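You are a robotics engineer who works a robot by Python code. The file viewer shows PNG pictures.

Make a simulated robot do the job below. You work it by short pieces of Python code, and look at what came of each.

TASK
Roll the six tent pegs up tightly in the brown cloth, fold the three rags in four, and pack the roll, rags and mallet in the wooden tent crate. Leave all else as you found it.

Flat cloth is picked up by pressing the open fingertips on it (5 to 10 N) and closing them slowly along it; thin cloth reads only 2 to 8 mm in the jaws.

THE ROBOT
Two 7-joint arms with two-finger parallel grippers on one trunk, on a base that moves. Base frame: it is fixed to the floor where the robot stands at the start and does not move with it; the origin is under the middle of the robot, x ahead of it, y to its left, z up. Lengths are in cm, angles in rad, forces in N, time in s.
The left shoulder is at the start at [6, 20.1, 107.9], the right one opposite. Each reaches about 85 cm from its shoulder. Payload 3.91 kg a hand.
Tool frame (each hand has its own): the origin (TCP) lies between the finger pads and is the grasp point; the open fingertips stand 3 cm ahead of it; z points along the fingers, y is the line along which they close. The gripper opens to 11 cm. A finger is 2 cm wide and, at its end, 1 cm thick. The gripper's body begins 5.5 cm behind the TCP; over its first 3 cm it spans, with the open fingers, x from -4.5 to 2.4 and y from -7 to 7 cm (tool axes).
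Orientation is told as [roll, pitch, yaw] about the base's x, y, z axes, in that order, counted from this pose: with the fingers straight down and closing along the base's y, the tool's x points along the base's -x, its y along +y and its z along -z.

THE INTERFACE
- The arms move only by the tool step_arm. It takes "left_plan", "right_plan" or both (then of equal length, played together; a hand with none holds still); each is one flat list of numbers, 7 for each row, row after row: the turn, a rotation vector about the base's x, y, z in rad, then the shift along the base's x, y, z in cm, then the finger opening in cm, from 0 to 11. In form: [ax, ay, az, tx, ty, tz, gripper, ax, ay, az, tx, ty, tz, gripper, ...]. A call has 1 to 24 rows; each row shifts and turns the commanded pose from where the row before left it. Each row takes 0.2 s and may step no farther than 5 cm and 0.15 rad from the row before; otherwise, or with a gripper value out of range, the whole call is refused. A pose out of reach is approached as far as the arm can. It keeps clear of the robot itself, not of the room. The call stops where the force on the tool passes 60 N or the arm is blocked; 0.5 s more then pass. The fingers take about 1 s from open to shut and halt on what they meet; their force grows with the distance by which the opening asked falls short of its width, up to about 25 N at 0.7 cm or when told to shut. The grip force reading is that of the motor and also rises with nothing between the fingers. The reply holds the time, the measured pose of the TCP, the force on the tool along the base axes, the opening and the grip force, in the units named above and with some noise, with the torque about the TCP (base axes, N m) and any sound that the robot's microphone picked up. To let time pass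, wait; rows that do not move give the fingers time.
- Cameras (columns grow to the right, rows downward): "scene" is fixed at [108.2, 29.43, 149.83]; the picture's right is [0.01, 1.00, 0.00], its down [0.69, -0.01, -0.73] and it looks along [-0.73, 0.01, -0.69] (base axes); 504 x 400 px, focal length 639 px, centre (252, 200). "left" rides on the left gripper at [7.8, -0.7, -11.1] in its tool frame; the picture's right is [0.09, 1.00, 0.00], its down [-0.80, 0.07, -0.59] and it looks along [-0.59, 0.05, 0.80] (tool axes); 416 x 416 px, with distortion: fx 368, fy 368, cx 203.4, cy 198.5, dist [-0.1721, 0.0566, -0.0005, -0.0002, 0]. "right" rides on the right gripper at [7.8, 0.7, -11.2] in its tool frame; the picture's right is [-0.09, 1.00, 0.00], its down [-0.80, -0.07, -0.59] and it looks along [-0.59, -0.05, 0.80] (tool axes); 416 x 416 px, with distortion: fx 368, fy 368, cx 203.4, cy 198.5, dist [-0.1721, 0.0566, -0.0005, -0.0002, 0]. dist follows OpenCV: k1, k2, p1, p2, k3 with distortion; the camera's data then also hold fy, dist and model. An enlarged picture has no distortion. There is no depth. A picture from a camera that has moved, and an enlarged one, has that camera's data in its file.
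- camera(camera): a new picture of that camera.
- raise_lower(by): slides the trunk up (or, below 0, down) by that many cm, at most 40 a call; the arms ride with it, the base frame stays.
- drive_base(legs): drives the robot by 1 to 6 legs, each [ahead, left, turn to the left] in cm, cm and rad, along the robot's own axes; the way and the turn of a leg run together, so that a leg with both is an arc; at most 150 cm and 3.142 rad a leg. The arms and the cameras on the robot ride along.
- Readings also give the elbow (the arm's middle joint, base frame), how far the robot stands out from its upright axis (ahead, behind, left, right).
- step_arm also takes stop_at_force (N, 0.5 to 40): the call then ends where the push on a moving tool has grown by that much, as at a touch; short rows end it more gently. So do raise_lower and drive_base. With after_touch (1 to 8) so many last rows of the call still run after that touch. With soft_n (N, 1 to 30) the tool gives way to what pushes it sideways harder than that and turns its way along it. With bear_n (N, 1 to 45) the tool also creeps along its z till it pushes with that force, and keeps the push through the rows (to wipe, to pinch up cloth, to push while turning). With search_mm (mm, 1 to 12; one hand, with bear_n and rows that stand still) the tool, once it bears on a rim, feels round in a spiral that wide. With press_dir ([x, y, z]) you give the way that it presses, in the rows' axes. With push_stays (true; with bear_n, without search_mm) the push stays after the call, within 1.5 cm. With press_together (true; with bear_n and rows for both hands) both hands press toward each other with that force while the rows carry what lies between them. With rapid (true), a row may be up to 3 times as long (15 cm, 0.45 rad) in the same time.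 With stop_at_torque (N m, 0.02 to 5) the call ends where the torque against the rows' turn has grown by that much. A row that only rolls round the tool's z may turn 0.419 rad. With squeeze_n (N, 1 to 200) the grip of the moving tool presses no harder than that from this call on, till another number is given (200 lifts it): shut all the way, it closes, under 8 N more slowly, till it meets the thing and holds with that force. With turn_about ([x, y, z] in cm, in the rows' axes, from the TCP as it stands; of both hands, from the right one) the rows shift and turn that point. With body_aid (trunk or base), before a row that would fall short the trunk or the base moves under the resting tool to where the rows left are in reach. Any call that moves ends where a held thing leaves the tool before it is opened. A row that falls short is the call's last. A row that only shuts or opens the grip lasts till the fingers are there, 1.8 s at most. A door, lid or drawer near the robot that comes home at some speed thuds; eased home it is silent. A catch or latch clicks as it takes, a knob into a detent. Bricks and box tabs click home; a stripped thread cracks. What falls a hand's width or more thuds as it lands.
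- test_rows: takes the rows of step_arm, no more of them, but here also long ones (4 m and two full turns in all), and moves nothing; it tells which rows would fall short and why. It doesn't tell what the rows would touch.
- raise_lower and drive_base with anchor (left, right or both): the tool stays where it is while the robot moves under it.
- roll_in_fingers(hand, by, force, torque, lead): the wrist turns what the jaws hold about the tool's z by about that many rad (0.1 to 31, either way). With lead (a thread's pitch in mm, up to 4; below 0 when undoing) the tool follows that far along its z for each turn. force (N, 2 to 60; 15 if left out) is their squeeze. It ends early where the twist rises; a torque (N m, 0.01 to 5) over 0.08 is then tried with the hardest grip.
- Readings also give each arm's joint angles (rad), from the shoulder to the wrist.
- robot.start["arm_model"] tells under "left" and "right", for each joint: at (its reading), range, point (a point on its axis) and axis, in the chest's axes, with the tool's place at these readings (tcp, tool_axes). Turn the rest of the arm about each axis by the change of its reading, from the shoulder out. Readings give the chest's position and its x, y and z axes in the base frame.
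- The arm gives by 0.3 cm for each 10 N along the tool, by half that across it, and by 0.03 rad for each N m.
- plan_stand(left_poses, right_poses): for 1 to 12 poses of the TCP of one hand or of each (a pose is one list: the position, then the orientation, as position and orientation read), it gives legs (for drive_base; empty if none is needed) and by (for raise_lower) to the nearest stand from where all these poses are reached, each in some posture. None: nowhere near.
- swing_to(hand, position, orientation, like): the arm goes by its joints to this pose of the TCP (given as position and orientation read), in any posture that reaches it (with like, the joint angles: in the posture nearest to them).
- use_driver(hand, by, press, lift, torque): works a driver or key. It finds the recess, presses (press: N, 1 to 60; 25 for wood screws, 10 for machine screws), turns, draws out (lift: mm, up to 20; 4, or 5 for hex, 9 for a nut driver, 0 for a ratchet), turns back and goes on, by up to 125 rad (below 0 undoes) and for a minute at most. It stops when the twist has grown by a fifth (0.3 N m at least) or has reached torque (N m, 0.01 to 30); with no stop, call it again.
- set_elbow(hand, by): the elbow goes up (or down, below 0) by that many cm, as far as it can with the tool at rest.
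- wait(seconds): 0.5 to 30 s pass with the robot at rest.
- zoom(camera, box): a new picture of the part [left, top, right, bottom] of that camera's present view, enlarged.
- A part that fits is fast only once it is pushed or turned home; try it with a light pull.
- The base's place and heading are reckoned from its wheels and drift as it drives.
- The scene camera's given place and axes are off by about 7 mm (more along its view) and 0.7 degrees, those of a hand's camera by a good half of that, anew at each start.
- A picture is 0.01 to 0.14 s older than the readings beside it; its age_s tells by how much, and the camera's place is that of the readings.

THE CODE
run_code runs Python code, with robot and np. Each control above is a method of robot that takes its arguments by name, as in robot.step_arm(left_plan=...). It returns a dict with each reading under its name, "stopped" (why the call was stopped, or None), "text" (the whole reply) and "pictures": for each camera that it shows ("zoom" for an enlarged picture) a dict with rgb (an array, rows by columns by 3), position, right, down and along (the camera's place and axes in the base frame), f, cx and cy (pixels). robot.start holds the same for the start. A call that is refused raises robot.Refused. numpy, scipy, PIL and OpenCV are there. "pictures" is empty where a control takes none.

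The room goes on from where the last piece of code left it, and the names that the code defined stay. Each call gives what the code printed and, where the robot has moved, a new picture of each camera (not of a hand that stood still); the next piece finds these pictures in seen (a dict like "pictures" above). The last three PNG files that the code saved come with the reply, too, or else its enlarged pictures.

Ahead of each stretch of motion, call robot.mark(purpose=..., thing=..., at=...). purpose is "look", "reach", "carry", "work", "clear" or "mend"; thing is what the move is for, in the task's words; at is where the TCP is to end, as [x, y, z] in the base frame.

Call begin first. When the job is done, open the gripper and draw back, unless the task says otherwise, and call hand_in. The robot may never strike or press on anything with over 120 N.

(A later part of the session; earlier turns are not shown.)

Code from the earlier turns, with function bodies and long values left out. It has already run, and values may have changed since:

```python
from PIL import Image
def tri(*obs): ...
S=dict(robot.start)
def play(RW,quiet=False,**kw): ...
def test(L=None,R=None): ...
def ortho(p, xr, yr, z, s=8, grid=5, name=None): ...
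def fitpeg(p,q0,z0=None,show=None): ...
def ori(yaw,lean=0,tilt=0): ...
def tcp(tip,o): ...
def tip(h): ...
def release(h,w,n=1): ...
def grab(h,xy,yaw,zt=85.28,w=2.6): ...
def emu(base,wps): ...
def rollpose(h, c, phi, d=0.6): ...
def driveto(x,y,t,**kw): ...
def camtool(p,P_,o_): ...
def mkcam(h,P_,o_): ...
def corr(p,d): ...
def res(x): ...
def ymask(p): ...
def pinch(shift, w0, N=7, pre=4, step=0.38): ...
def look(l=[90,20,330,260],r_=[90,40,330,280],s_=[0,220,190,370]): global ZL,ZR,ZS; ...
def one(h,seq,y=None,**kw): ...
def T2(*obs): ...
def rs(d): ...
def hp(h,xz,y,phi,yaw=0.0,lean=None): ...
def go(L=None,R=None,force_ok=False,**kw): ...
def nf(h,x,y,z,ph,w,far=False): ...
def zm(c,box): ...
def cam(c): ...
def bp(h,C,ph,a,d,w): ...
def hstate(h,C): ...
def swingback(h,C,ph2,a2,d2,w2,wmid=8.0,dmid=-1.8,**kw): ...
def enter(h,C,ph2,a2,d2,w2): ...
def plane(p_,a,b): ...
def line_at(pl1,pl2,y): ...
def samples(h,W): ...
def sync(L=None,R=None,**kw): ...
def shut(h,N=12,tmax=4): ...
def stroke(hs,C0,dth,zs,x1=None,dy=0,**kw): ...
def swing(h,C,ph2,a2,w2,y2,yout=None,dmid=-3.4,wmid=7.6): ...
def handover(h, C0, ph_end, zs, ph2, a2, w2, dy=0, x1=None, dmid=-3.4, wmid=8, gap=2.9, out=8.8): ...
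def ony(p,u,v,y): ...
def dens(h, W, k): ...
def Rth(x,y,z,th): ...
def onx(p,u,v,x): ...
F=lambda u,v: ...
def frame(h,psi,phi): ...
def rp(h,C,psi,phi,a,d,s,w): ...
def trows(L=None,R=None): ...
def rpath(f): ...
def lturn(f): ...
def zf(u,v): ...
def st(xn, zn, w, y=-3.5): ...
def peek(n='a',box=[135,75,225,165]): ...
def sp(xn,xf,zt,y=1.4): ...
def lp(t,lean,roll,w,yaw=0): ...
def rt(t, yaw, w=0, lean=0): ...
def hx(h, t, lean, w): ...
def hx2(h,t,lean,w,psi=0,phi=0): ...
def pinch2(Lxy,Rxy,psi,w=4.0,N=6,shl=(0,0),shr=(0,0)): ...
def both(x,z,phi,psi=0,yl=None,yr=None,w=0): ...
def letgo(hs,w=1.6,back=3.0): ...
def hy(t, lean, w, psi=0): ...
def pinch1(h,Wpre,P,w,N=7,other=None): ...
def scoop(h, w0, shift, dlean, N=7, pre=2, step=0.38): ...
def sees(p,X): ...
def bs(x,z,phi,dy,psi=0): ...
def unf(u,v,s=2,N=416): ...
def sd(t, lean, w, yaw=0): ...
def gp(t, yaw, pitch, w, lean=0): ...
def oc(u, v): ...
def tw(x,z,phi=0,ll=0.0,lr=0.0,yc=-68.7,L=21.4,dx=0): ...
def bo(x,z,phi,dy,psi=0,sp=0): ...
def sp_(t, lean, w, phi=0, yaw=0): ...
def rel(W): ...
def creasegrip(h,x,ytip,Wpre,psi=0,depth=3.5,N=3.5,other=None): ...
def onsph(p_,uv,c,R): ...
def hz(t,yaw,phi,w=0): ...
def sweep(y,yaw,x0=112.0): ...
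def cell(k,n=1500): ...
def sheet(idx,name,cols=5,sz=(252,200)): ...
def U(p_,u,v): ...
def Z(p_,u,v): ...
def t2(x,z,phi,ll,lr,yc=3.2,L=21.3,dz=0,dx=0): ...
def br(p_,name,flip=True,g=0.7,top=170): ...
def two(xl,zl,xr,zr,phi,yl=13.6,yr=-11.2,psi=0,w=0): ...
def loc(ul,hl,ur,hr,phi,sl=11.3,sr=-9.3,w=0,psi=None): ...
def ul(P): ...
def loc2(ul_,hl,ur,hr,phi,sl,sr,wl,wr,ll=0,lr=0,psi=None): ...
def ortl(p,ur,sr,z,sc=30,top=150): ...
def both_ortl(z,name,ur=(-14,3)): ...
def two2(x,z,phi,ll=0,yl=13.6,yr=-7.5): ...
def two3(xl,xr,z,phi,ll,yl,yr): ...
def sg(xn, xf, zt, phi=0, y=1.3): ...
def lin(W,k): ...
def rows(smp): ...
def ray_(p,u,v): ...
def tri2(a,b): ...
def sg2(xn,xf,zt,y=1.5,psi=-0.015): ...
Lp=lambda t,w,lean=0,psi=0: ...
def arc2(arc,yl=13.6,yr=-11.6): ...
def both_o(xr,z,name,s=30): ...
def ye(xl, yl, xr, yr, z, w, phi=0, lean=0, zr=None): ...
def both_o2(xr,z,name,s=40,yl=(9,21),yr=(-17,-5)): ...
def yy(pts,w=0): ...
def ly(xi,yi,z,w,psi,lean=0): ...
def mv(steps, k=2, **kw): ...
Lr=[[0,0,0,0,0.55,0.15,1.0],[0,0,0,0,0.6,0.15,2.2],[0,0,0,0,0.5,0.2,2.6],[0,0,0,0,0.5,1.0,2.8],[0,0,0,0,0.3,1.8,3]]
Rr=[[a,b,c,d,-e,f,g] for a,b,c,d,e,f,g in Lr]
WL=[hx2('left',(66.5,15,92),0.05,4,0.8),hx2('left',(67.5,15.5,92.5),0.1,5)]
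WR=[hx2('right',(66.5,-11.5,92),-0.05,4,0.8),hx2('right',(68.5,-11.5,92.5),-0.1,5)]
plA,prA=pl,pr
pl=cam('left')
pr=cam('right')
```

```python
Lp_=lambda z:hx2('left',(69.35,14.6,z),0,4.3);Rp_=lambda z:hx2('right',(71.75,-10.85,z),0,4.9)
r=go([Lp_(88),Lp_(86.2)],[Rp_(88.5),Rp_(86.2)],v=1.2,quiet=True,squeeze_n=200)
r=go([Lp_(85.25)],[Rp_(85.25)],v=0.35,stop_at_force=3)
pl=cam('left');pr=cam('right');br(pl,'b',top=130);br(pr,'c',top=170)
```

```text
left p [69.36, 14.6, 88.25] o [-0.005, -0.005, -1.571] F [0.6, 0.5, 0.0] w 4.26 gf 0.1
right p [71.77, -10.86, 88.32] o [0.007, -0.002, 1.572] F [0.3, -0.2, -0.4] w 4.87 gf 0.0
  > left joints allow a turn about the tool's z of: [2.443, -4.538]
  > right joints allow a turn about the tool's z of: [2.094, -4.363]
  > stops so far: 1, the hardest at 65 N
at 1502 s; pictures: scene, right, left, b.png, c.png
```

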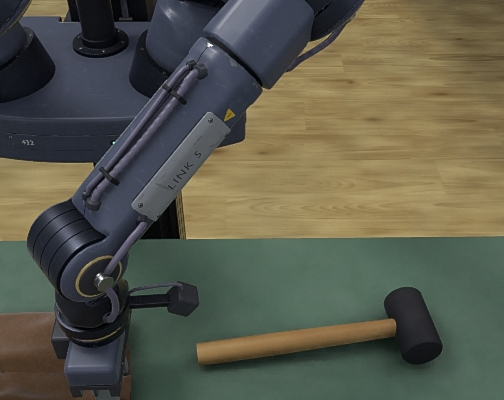

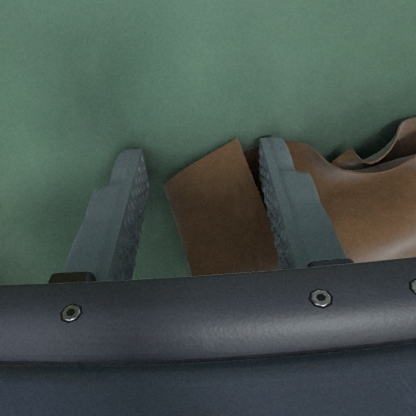

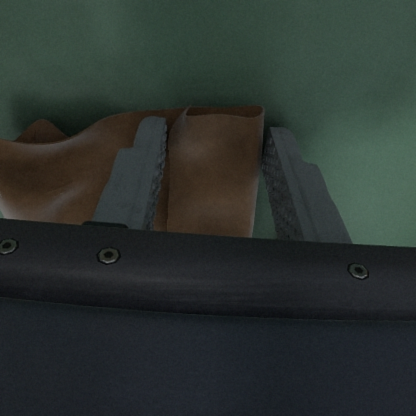

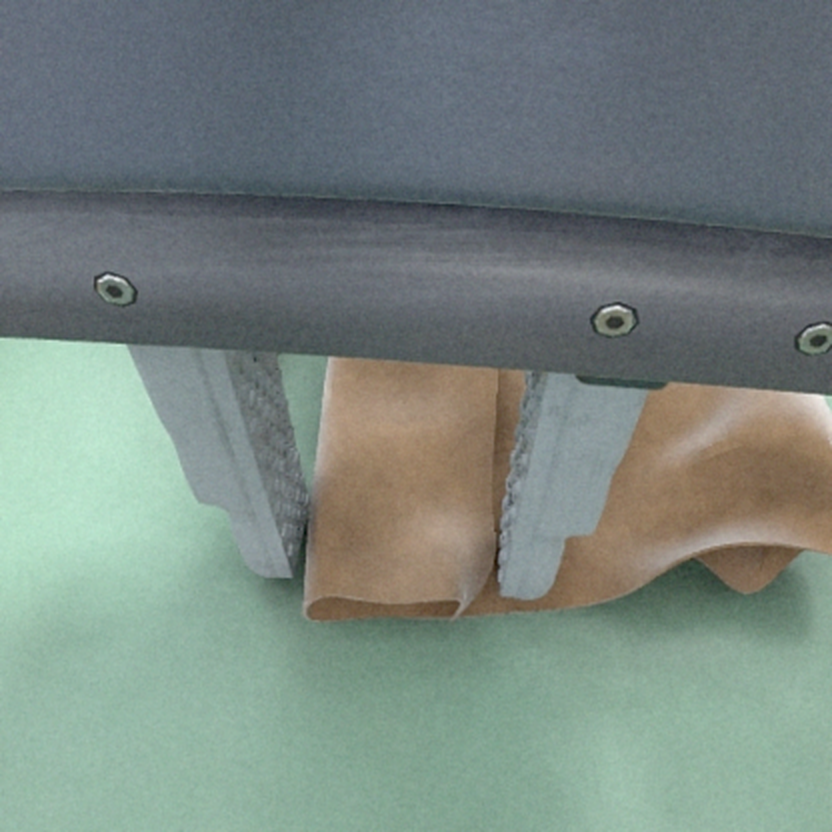

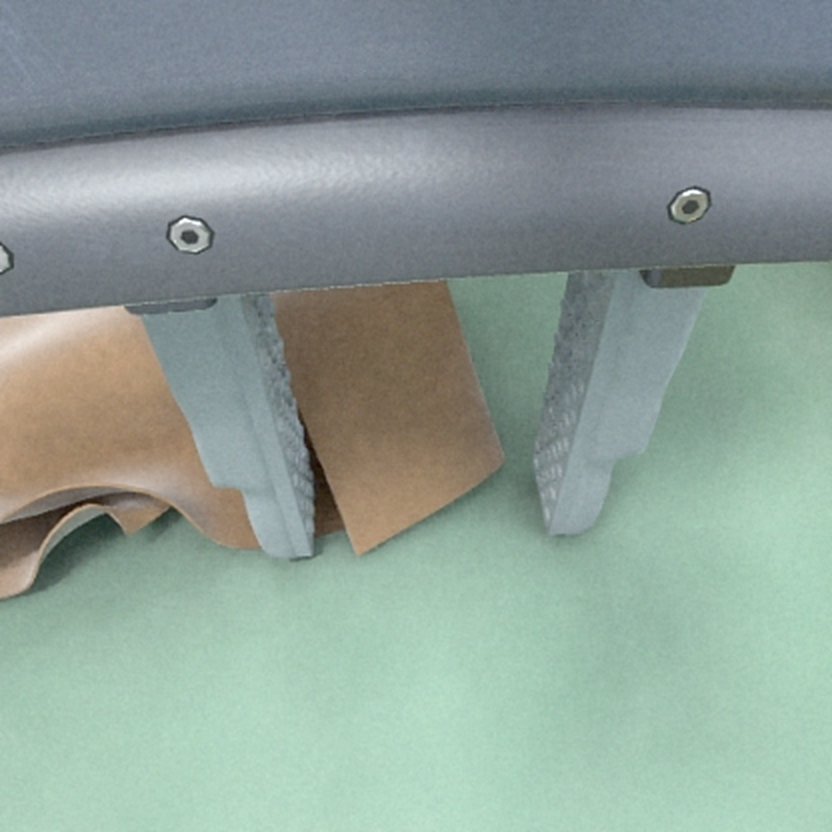

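```python
r=pinch({'left':(-1.8,0),'right':(-2.0,0)},4.8,N=5,pre=2)
if min(S['left_grasp_force'],S['right_grasp_force'])<15: r=play({'left':[[0]*7],'right':[[0]*7]},squeeze_n=20)
if min(S['left_gripper_width'],S['right_gripper_width'])>0.1:
    WL=[hx2('left',q,0,0) for q in[(67.3,14.5,87),(65.5,14.3,90),(62,14.2,92.5)]]
    WR=[hx2('right',q,0,0) for q in[(69.3,-10.7,87),(67,-10.4,90.5),(62.5,-10.2,93.5)]]
    r=go(WL,WR,v=1.4)
pl=cam('left');pr=cam('right');br(pl,'b',top=130);br(pr,'c',top=170)
```

```text
left p [67.57, 14.56, 88.15] o [-0.005, -0.005, -1.567] F [1.7, 0.7, 3.8] w 0.29 gf 7.2
right p [69.83, -10.88, 88.09] o [0.003, 0.0, 1.571] F [0.9, -0.6, 5.8] w 0.26 gf 12.5
  > left joints allow a turn about the tool's z of: [2.443, -4.538]
  > right joints allow a turn about the tool's z of: [2.094, -4.363]
  > stops so far: 1, the hardest at 65 N
left p [67.58, 14.56, 88.15] o [-0.005, -0.005, -1.567] F [1.0, 0.8, 6.3] w 0.26 gf 25.2
right p [69.81, -10.88, 88.1] o [0.0, 0.002, 1.571] F [1.0, -0.8, 5.6] w 0.23 gf 25.1
  > left joints allow a turn about the tool's z of: [2.443, -4.538]
  > right joints allow a turn about the tool's z of: [2.094, -4.363]
  > stops so far: 1, the hardest at 65 N
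left p [61.98, 14.19, 95.28] o [0.002, 0.004, -1.569] F [0.8, 0.8, 0.0] w 0.26 gf 25.0
right p [62.43, -10.16, 96.29] o [0.002, 0.0, 1.571] F [0.1, 0.3, -0.3] w 0.23 gf 25.1
  > left joints allow a turn about the tool's z of: [2.618, -4.363]
  > right joints allow a turn about the tool's z of: [2.269, -4.363]
  > stops so far: 1, the hardest at 65 N
at 1509 s; pictures: scene, right, left, b.png, c.png
```

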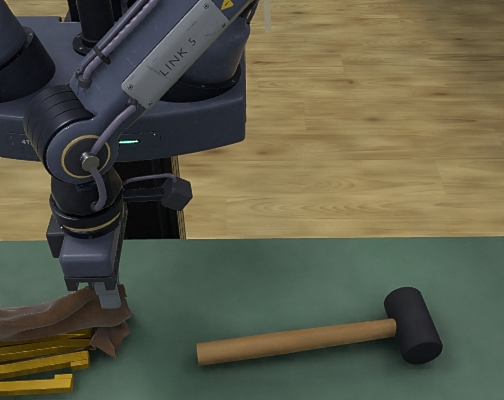

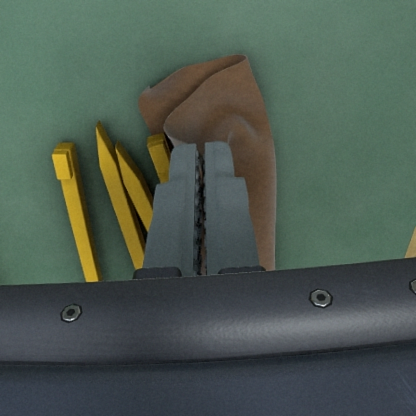

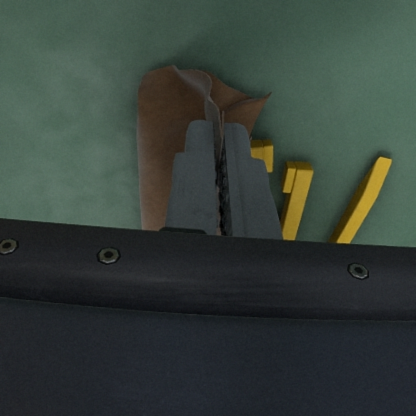

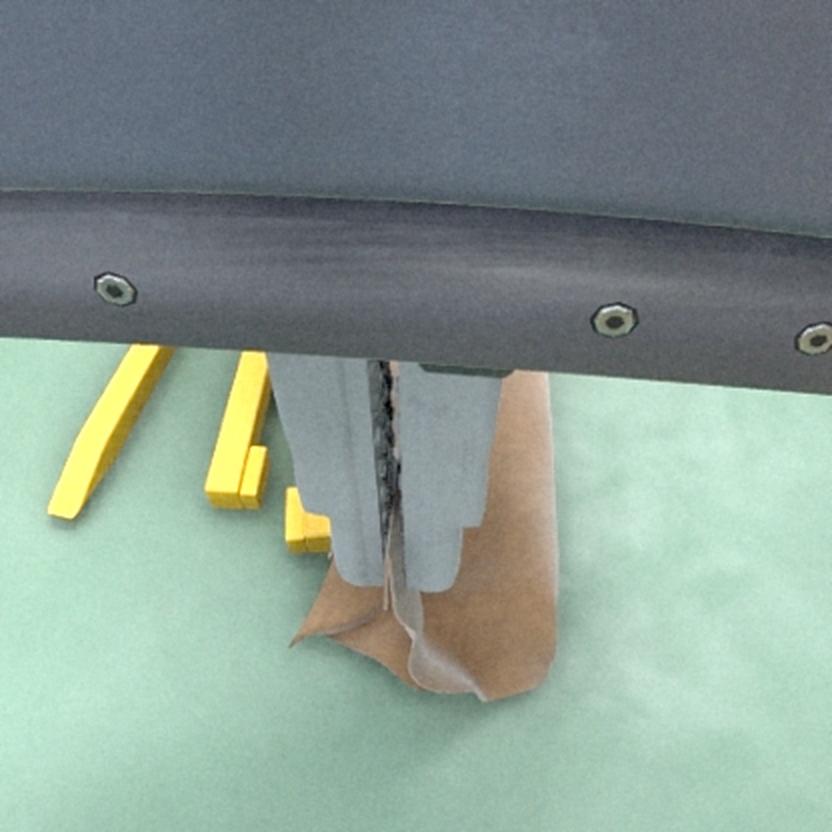

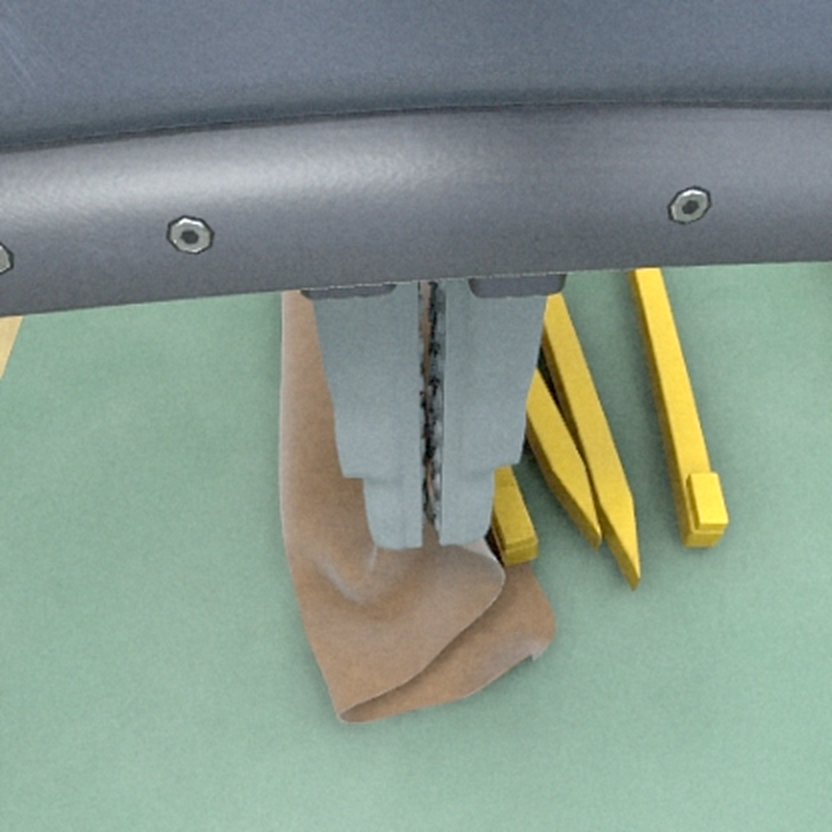

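```python
ptsL=[(56,14.2,93.5,0.05),(50.5,14.2,91.5,0.15),(47.5,14.2,88.8,0.25)]
WL=[hx2('left',q[:3],0,0,0,q[3]) for q in ptsL]
WR=[hx2('right',(q[0]-0.5,-10.2,q[2]+0.3),0,0,0,q[3]) for q in ptsL]
t=test(WL+[hx2('left',(43,14.2,87),0,0,0,0.4)],WR+[hx2('right',(42.5,-10.2,87),0,0,0,0.4)])
r=go(WL,WR,v=1.6)
pl=cam('left');pr=cam('right');br(pl,'b',top=130);br(pr,'c',top=170)
zs=zm('scene',[0,220,200,400]);br(zs,'a',flip=False,top=170)
```

```text
every row is in reach
left p [48.27, 14.27, 91.68] o [-0.257, -0.003, -1.572] F [-0.2, 0.8, 0.3] w 0.26 gf 25.2
right p [47.76, -10.25, 91.96] o [0.257, 0.002, 1.573] F [0.6, -0.2, -0.6] w 0.23 gf 24.8
  > left joints allow a turn about the tool's z of: [2.793, -3.84]
  > right joints allow a turn about the tool's z of: [2.443, -4.363]
  > stops so far: 1, the hardest at 65 N
at 1512 s; pictures: scene, right, left, b.png, c.png, a.png
```

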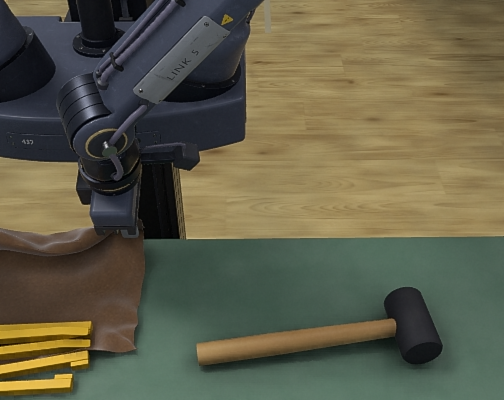

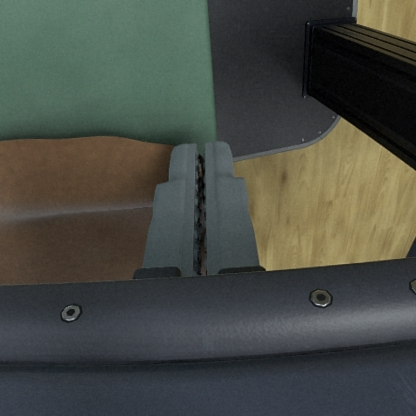

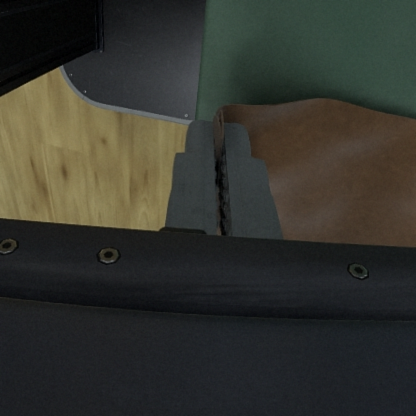

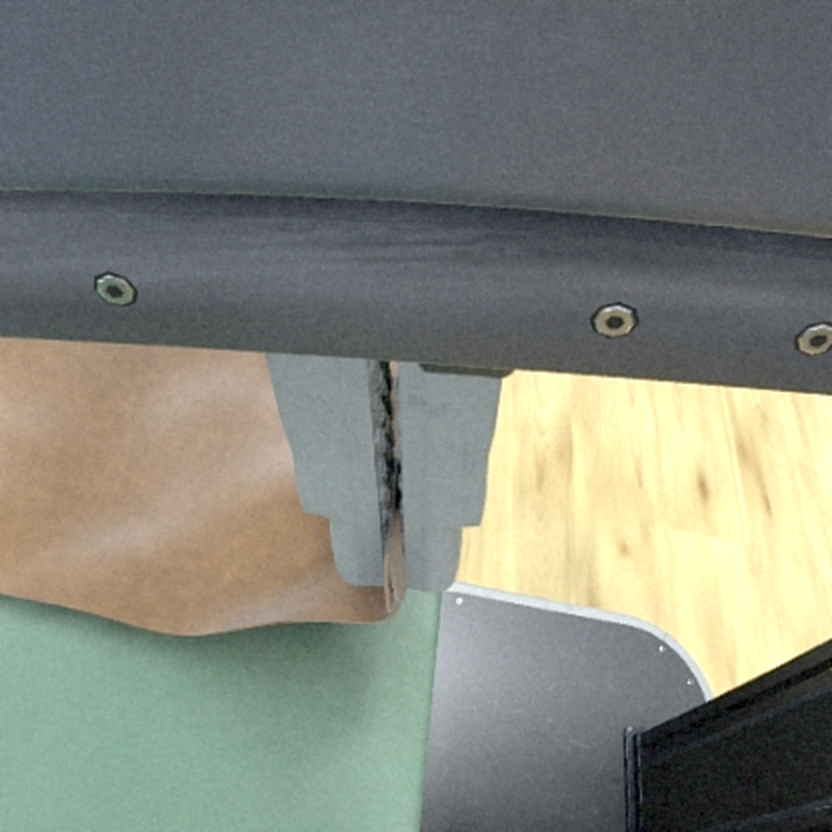

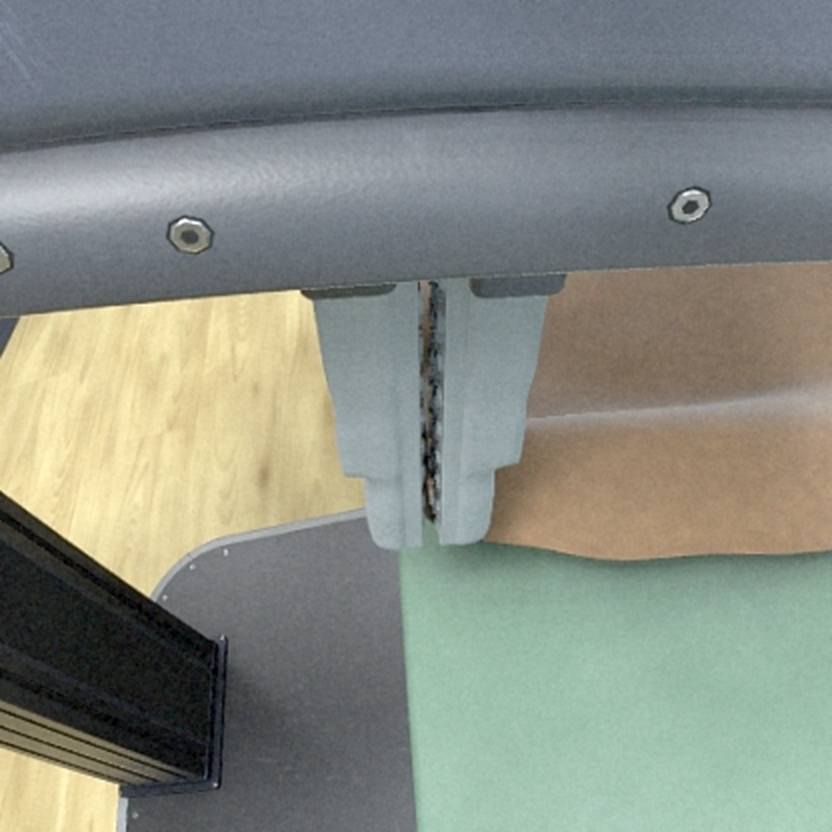

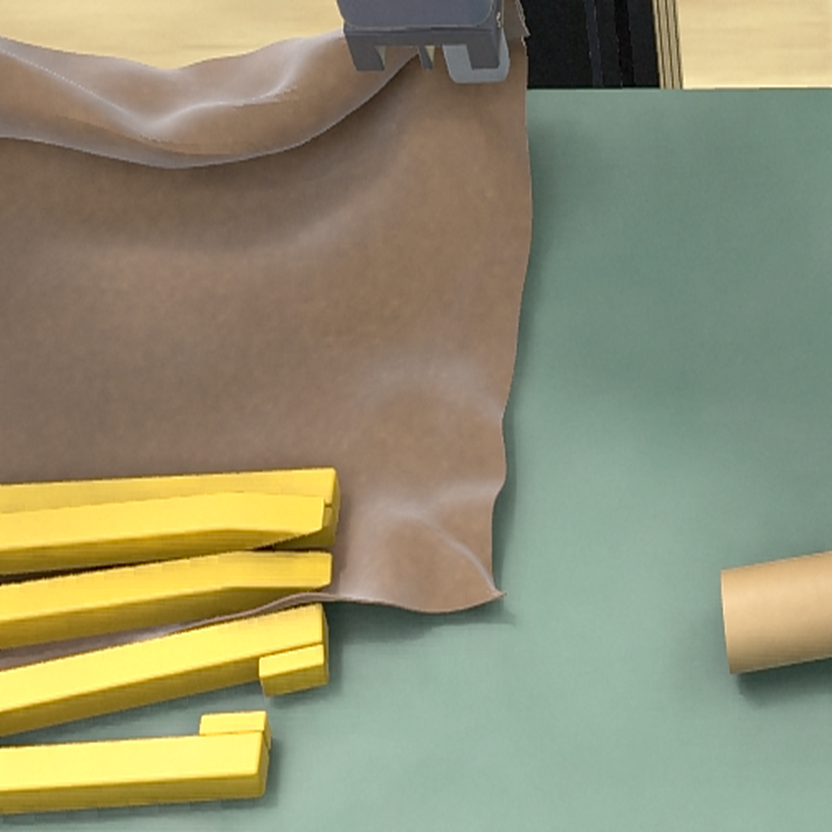

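```python
zs=zm('scene',[0,190,160,290]);Image.fromarray((255*np.clip(zs['rgb']/170,0,1)**0.7).astype('u1')).resize((1008,800),Image.LANCZOS).save('a.png')
z1=zm('left',[140,60,300,220]);br(z1,'b',top=130)
z2=zm('right',[100,90,280,270]);br(z2,'c',top=170)
```

```text
at 1512 s; pictures: a.png, b.png, c.png
```

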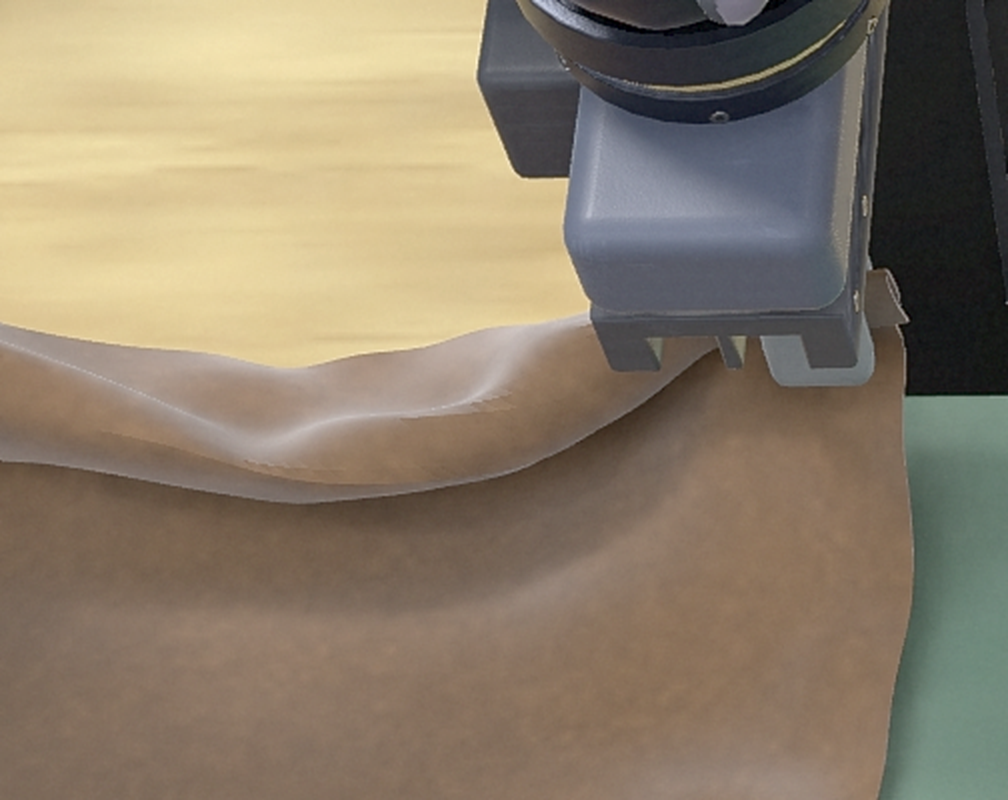

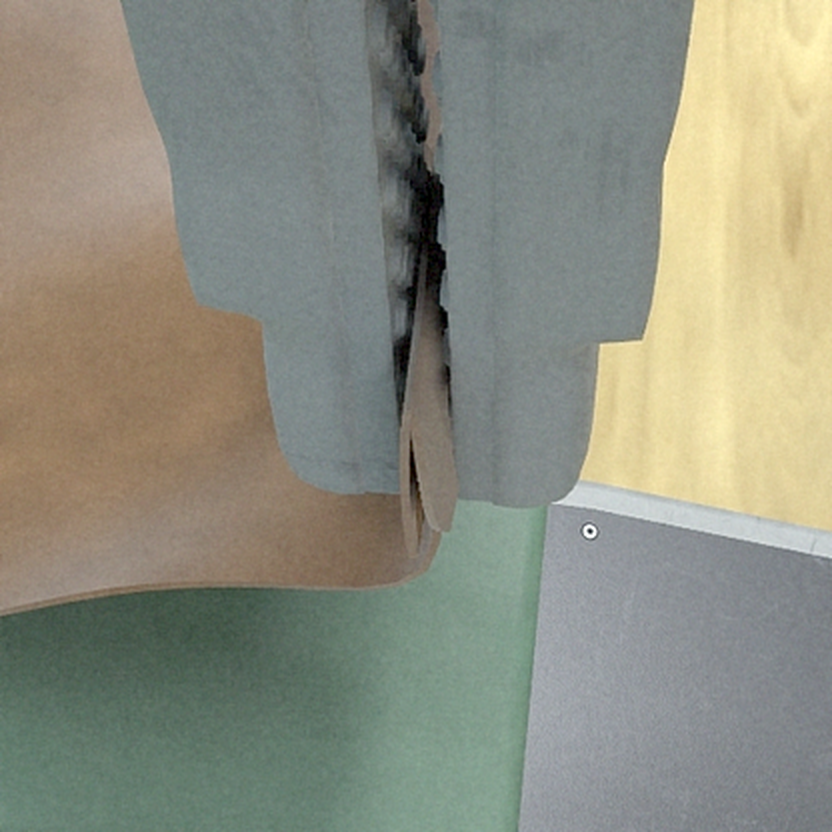

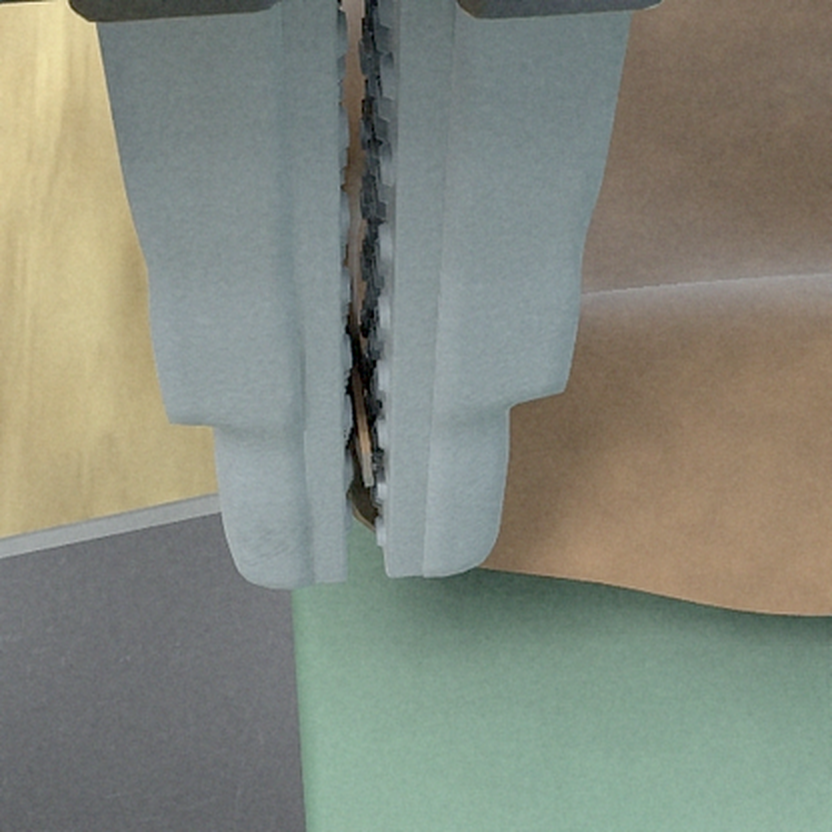

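```python
WL=[hx2('left',(45.5,14.3,87.3),0,0,0,0.35),hx2('left',(43.2,14.3,86.6),0,0,0,0.5)]
WR=[hx2('right',(45.2,-10.3,87.3),0,0,0,0.35),hx2('right',(43.2,-10.3,86.6),0,0,0,0.5)]
t=test(WL,WR)
if 'every row is in reach' in t['text']:
    r=go(WL,WR,v=1.0,quiet=True)
    rw_=[[0,0,0,-0.45,0,0.3,1.1],[0,0,0,-0.45,0,0.3,2.2],[0,0,0,-0.2,0,0.2,2.8],[0,0,0,0.2,0,0.9,2.8],[0,0,0,0.6,0,1.6,2.8],[0,0,0,0.8,0,1.6,3.0]]
    r=play({'left':rw_,'right':rw_},squeeze_n=200)
pl=cam('left');pr=cam('right');br(pl,'b',top=130);br(pr,'c',top=170)
zs=zm('scene',[0,190,200,350]);Image.fromarray((255*np.clip(zs['rgb']/170,0,1)**0.7).astype('u1')).resize((1008,800),Image.LANCZOS).save('a.png')
```

```text
every row is in reach
left p [45.13, 14.33, 94.09] o [-0.496, 0.0, -1.571] F [-0.8, 0.9, 0.1] w 3.07 gf 0.0
right p [45.12, -10.24, 94.19] o [0.494, 0.002, 1.566] F [0.0, -0.3, -0.5] w 2.84 gf 0.1
  > left joints allow a turn about the tool's z of: [2.967, -4.014]
  > right joints allow a turn about the tool's z of: [2.443, -4.363]
  > stops so far: 1, the hardest at 65 N
at 1517 s; pictures: scene, right, left, b.png, c.png, a.png
```

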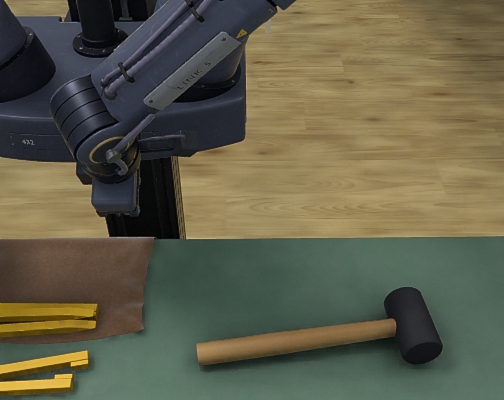

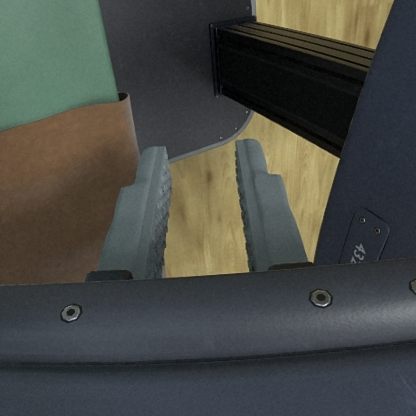

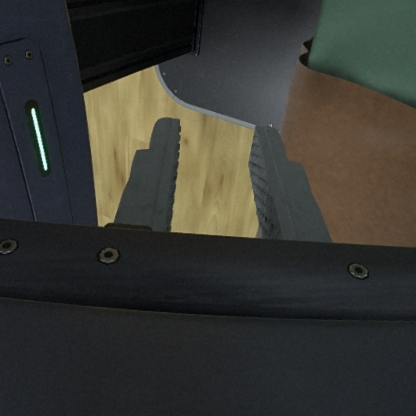

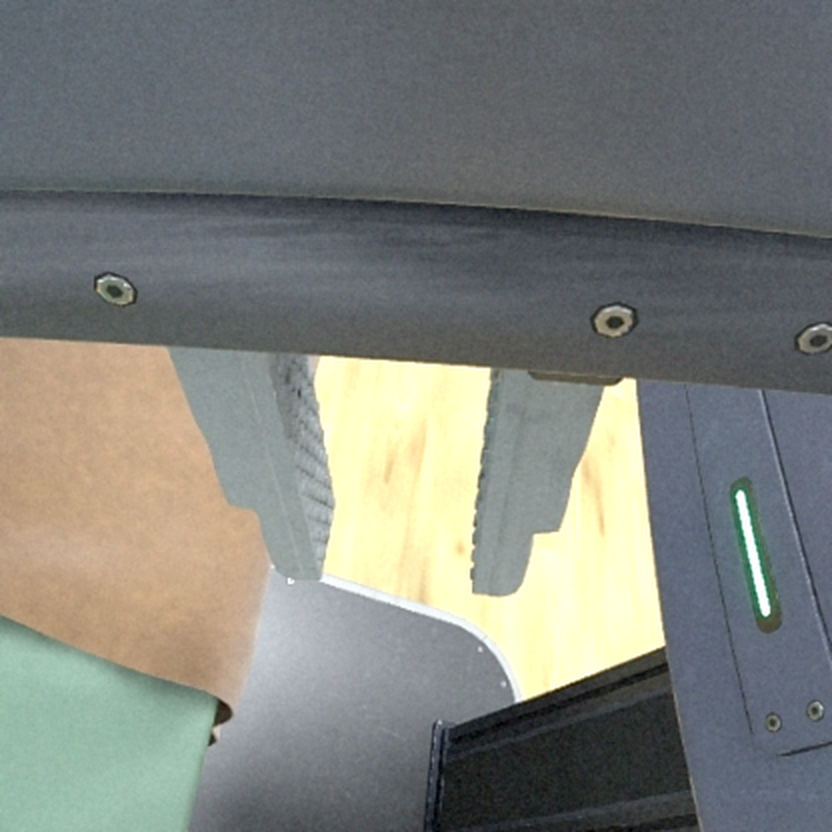

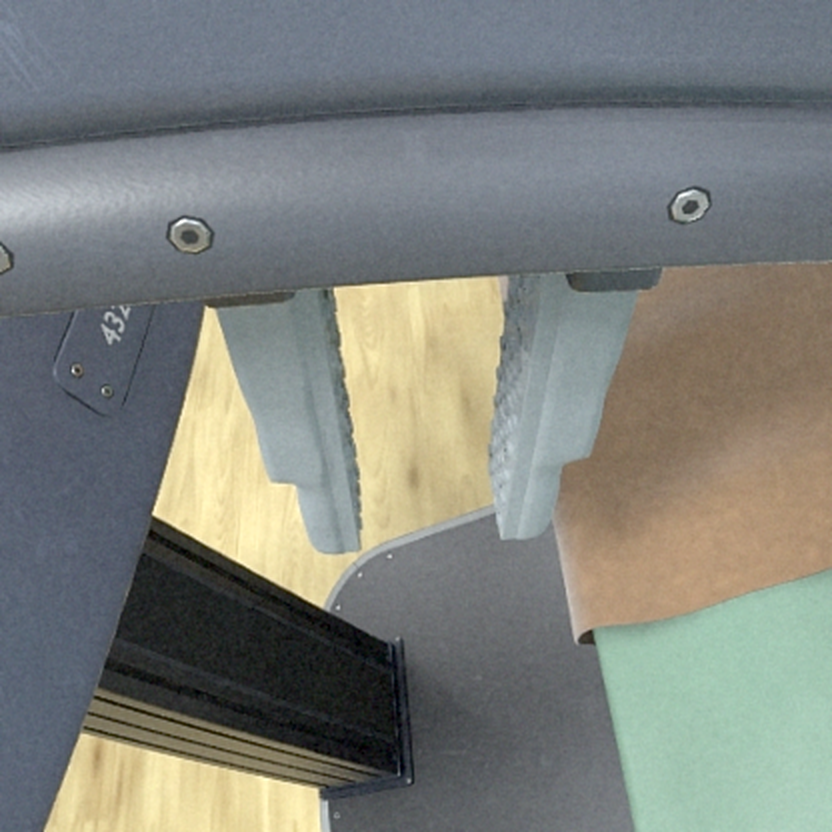

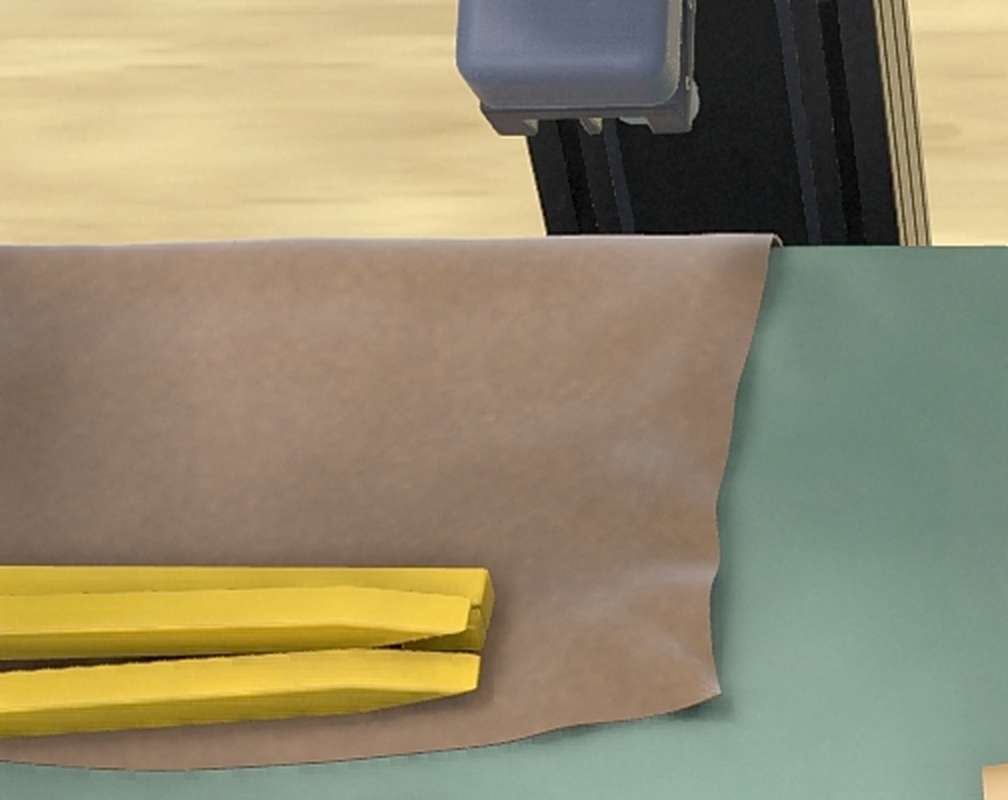

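```python
robot.mark(purpose='reach',thing='tent pegs',at=[67,-4,101])
WL=[hx2('left',(52,17,95),0.15,5,0,0.2),hx2('left',(63.5,20.5,97),0.33,10)]
WR=[hx2('right',(52,-8,95),0,5,0,0.2),hx2('right',(67,-4.5,98.5),0,10.5)]
r=go(WL,WR,v=3.5,quiet=True)
pl=cam('left');pr=cam('right');br(pl,'b',top=140);br(pr,'c',top=200)
ortho(pr,(52,80),(-14,18),86.2,s=30,grid=1,name='a')
```

```text
at 1520 s; pictures: scene, right, left, b.png, c.png, a.png
```

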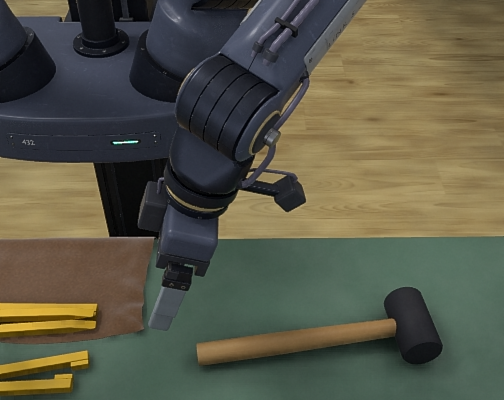

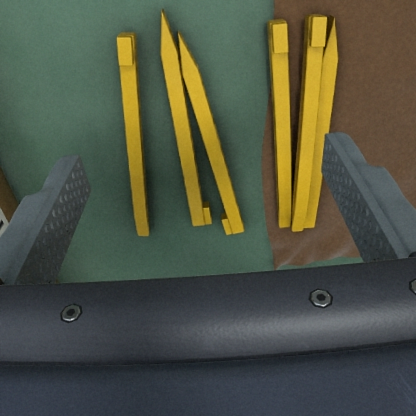

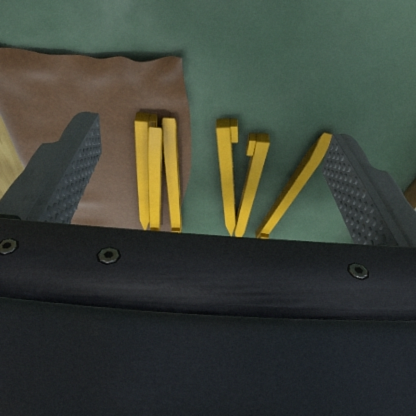

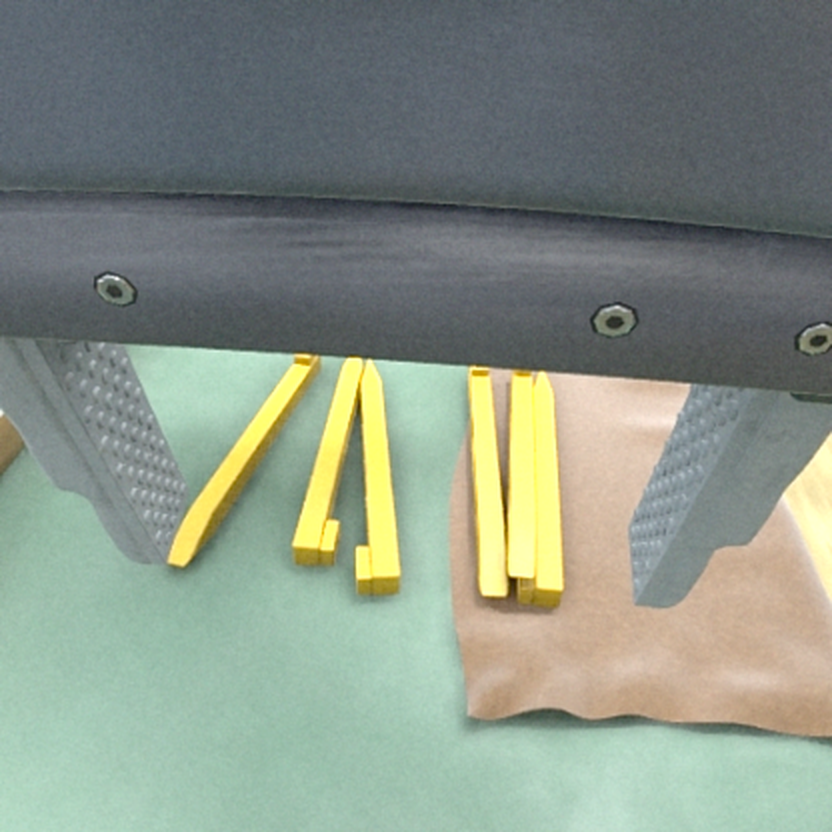

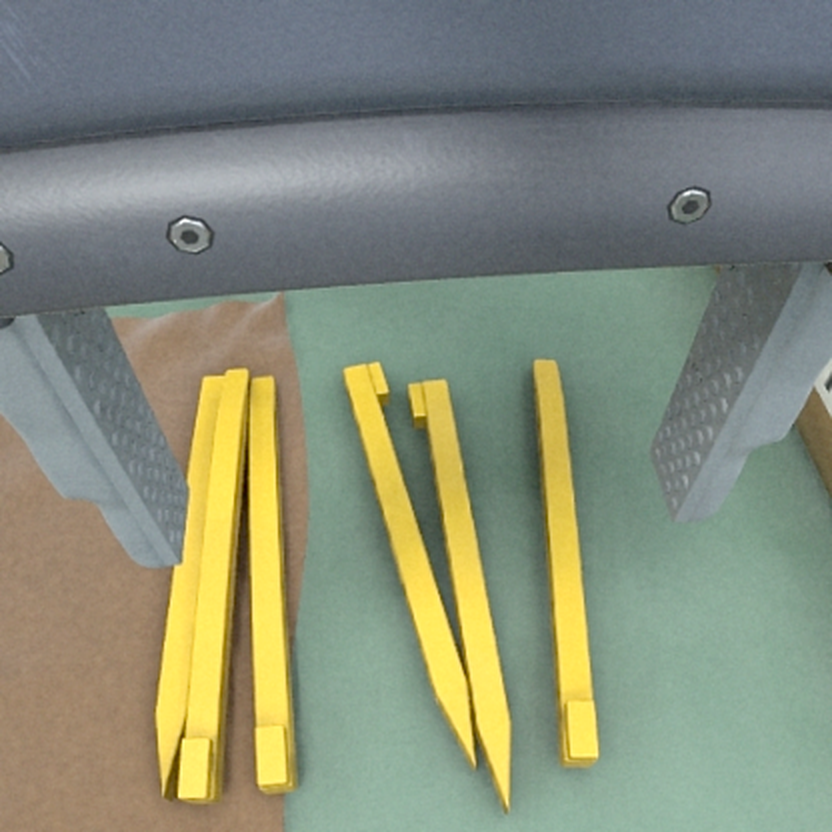

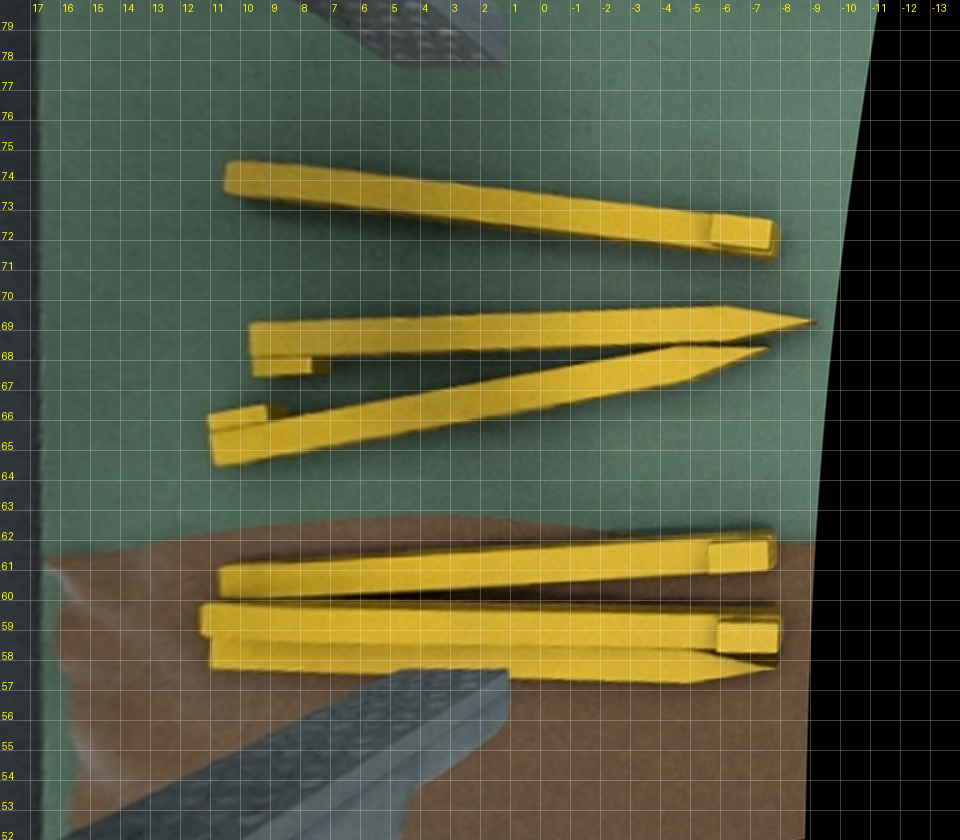

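```python
robot.mark(purpose='reach',thing='tent peg',at=[65.85,5.5,88.45])
WL=[hx2('left',(63.5,23,98),0.4,10)]
r=go(WL,[hx2('right',(65.9,5.3,90),0,2.0,0.18),hx2('right',(65.85,5.5,87.0),0,2.0,0.18)],v=2.5)
pr=cam('right');br(pr,'c',top=200);ortho(pr,(61,72),(-2,12),86.22,s=60,grid=1,name='a')
```

```text
left p [63.55, 24.14, 100.85] o [-0.005, -0.4, -1.569] F [0.1, 0.6, -0.9] w 10.0 gf 0.0
right p [65.77, 5.43, 89.96] o [0.005, 0.003, 1.744] F [0.2, 0.0, -0.5] w 2.0 gf 0.0
  > left joints allow a turn about the tool's z of: [2.269, -5.236]
  > right joints allow a turn about the tool's z of: [1.92, -4.538]
  > stops so far: 1, the hardest at 65 N
at 1522 s; pictures: scene, right, left, c.png, a.png
```

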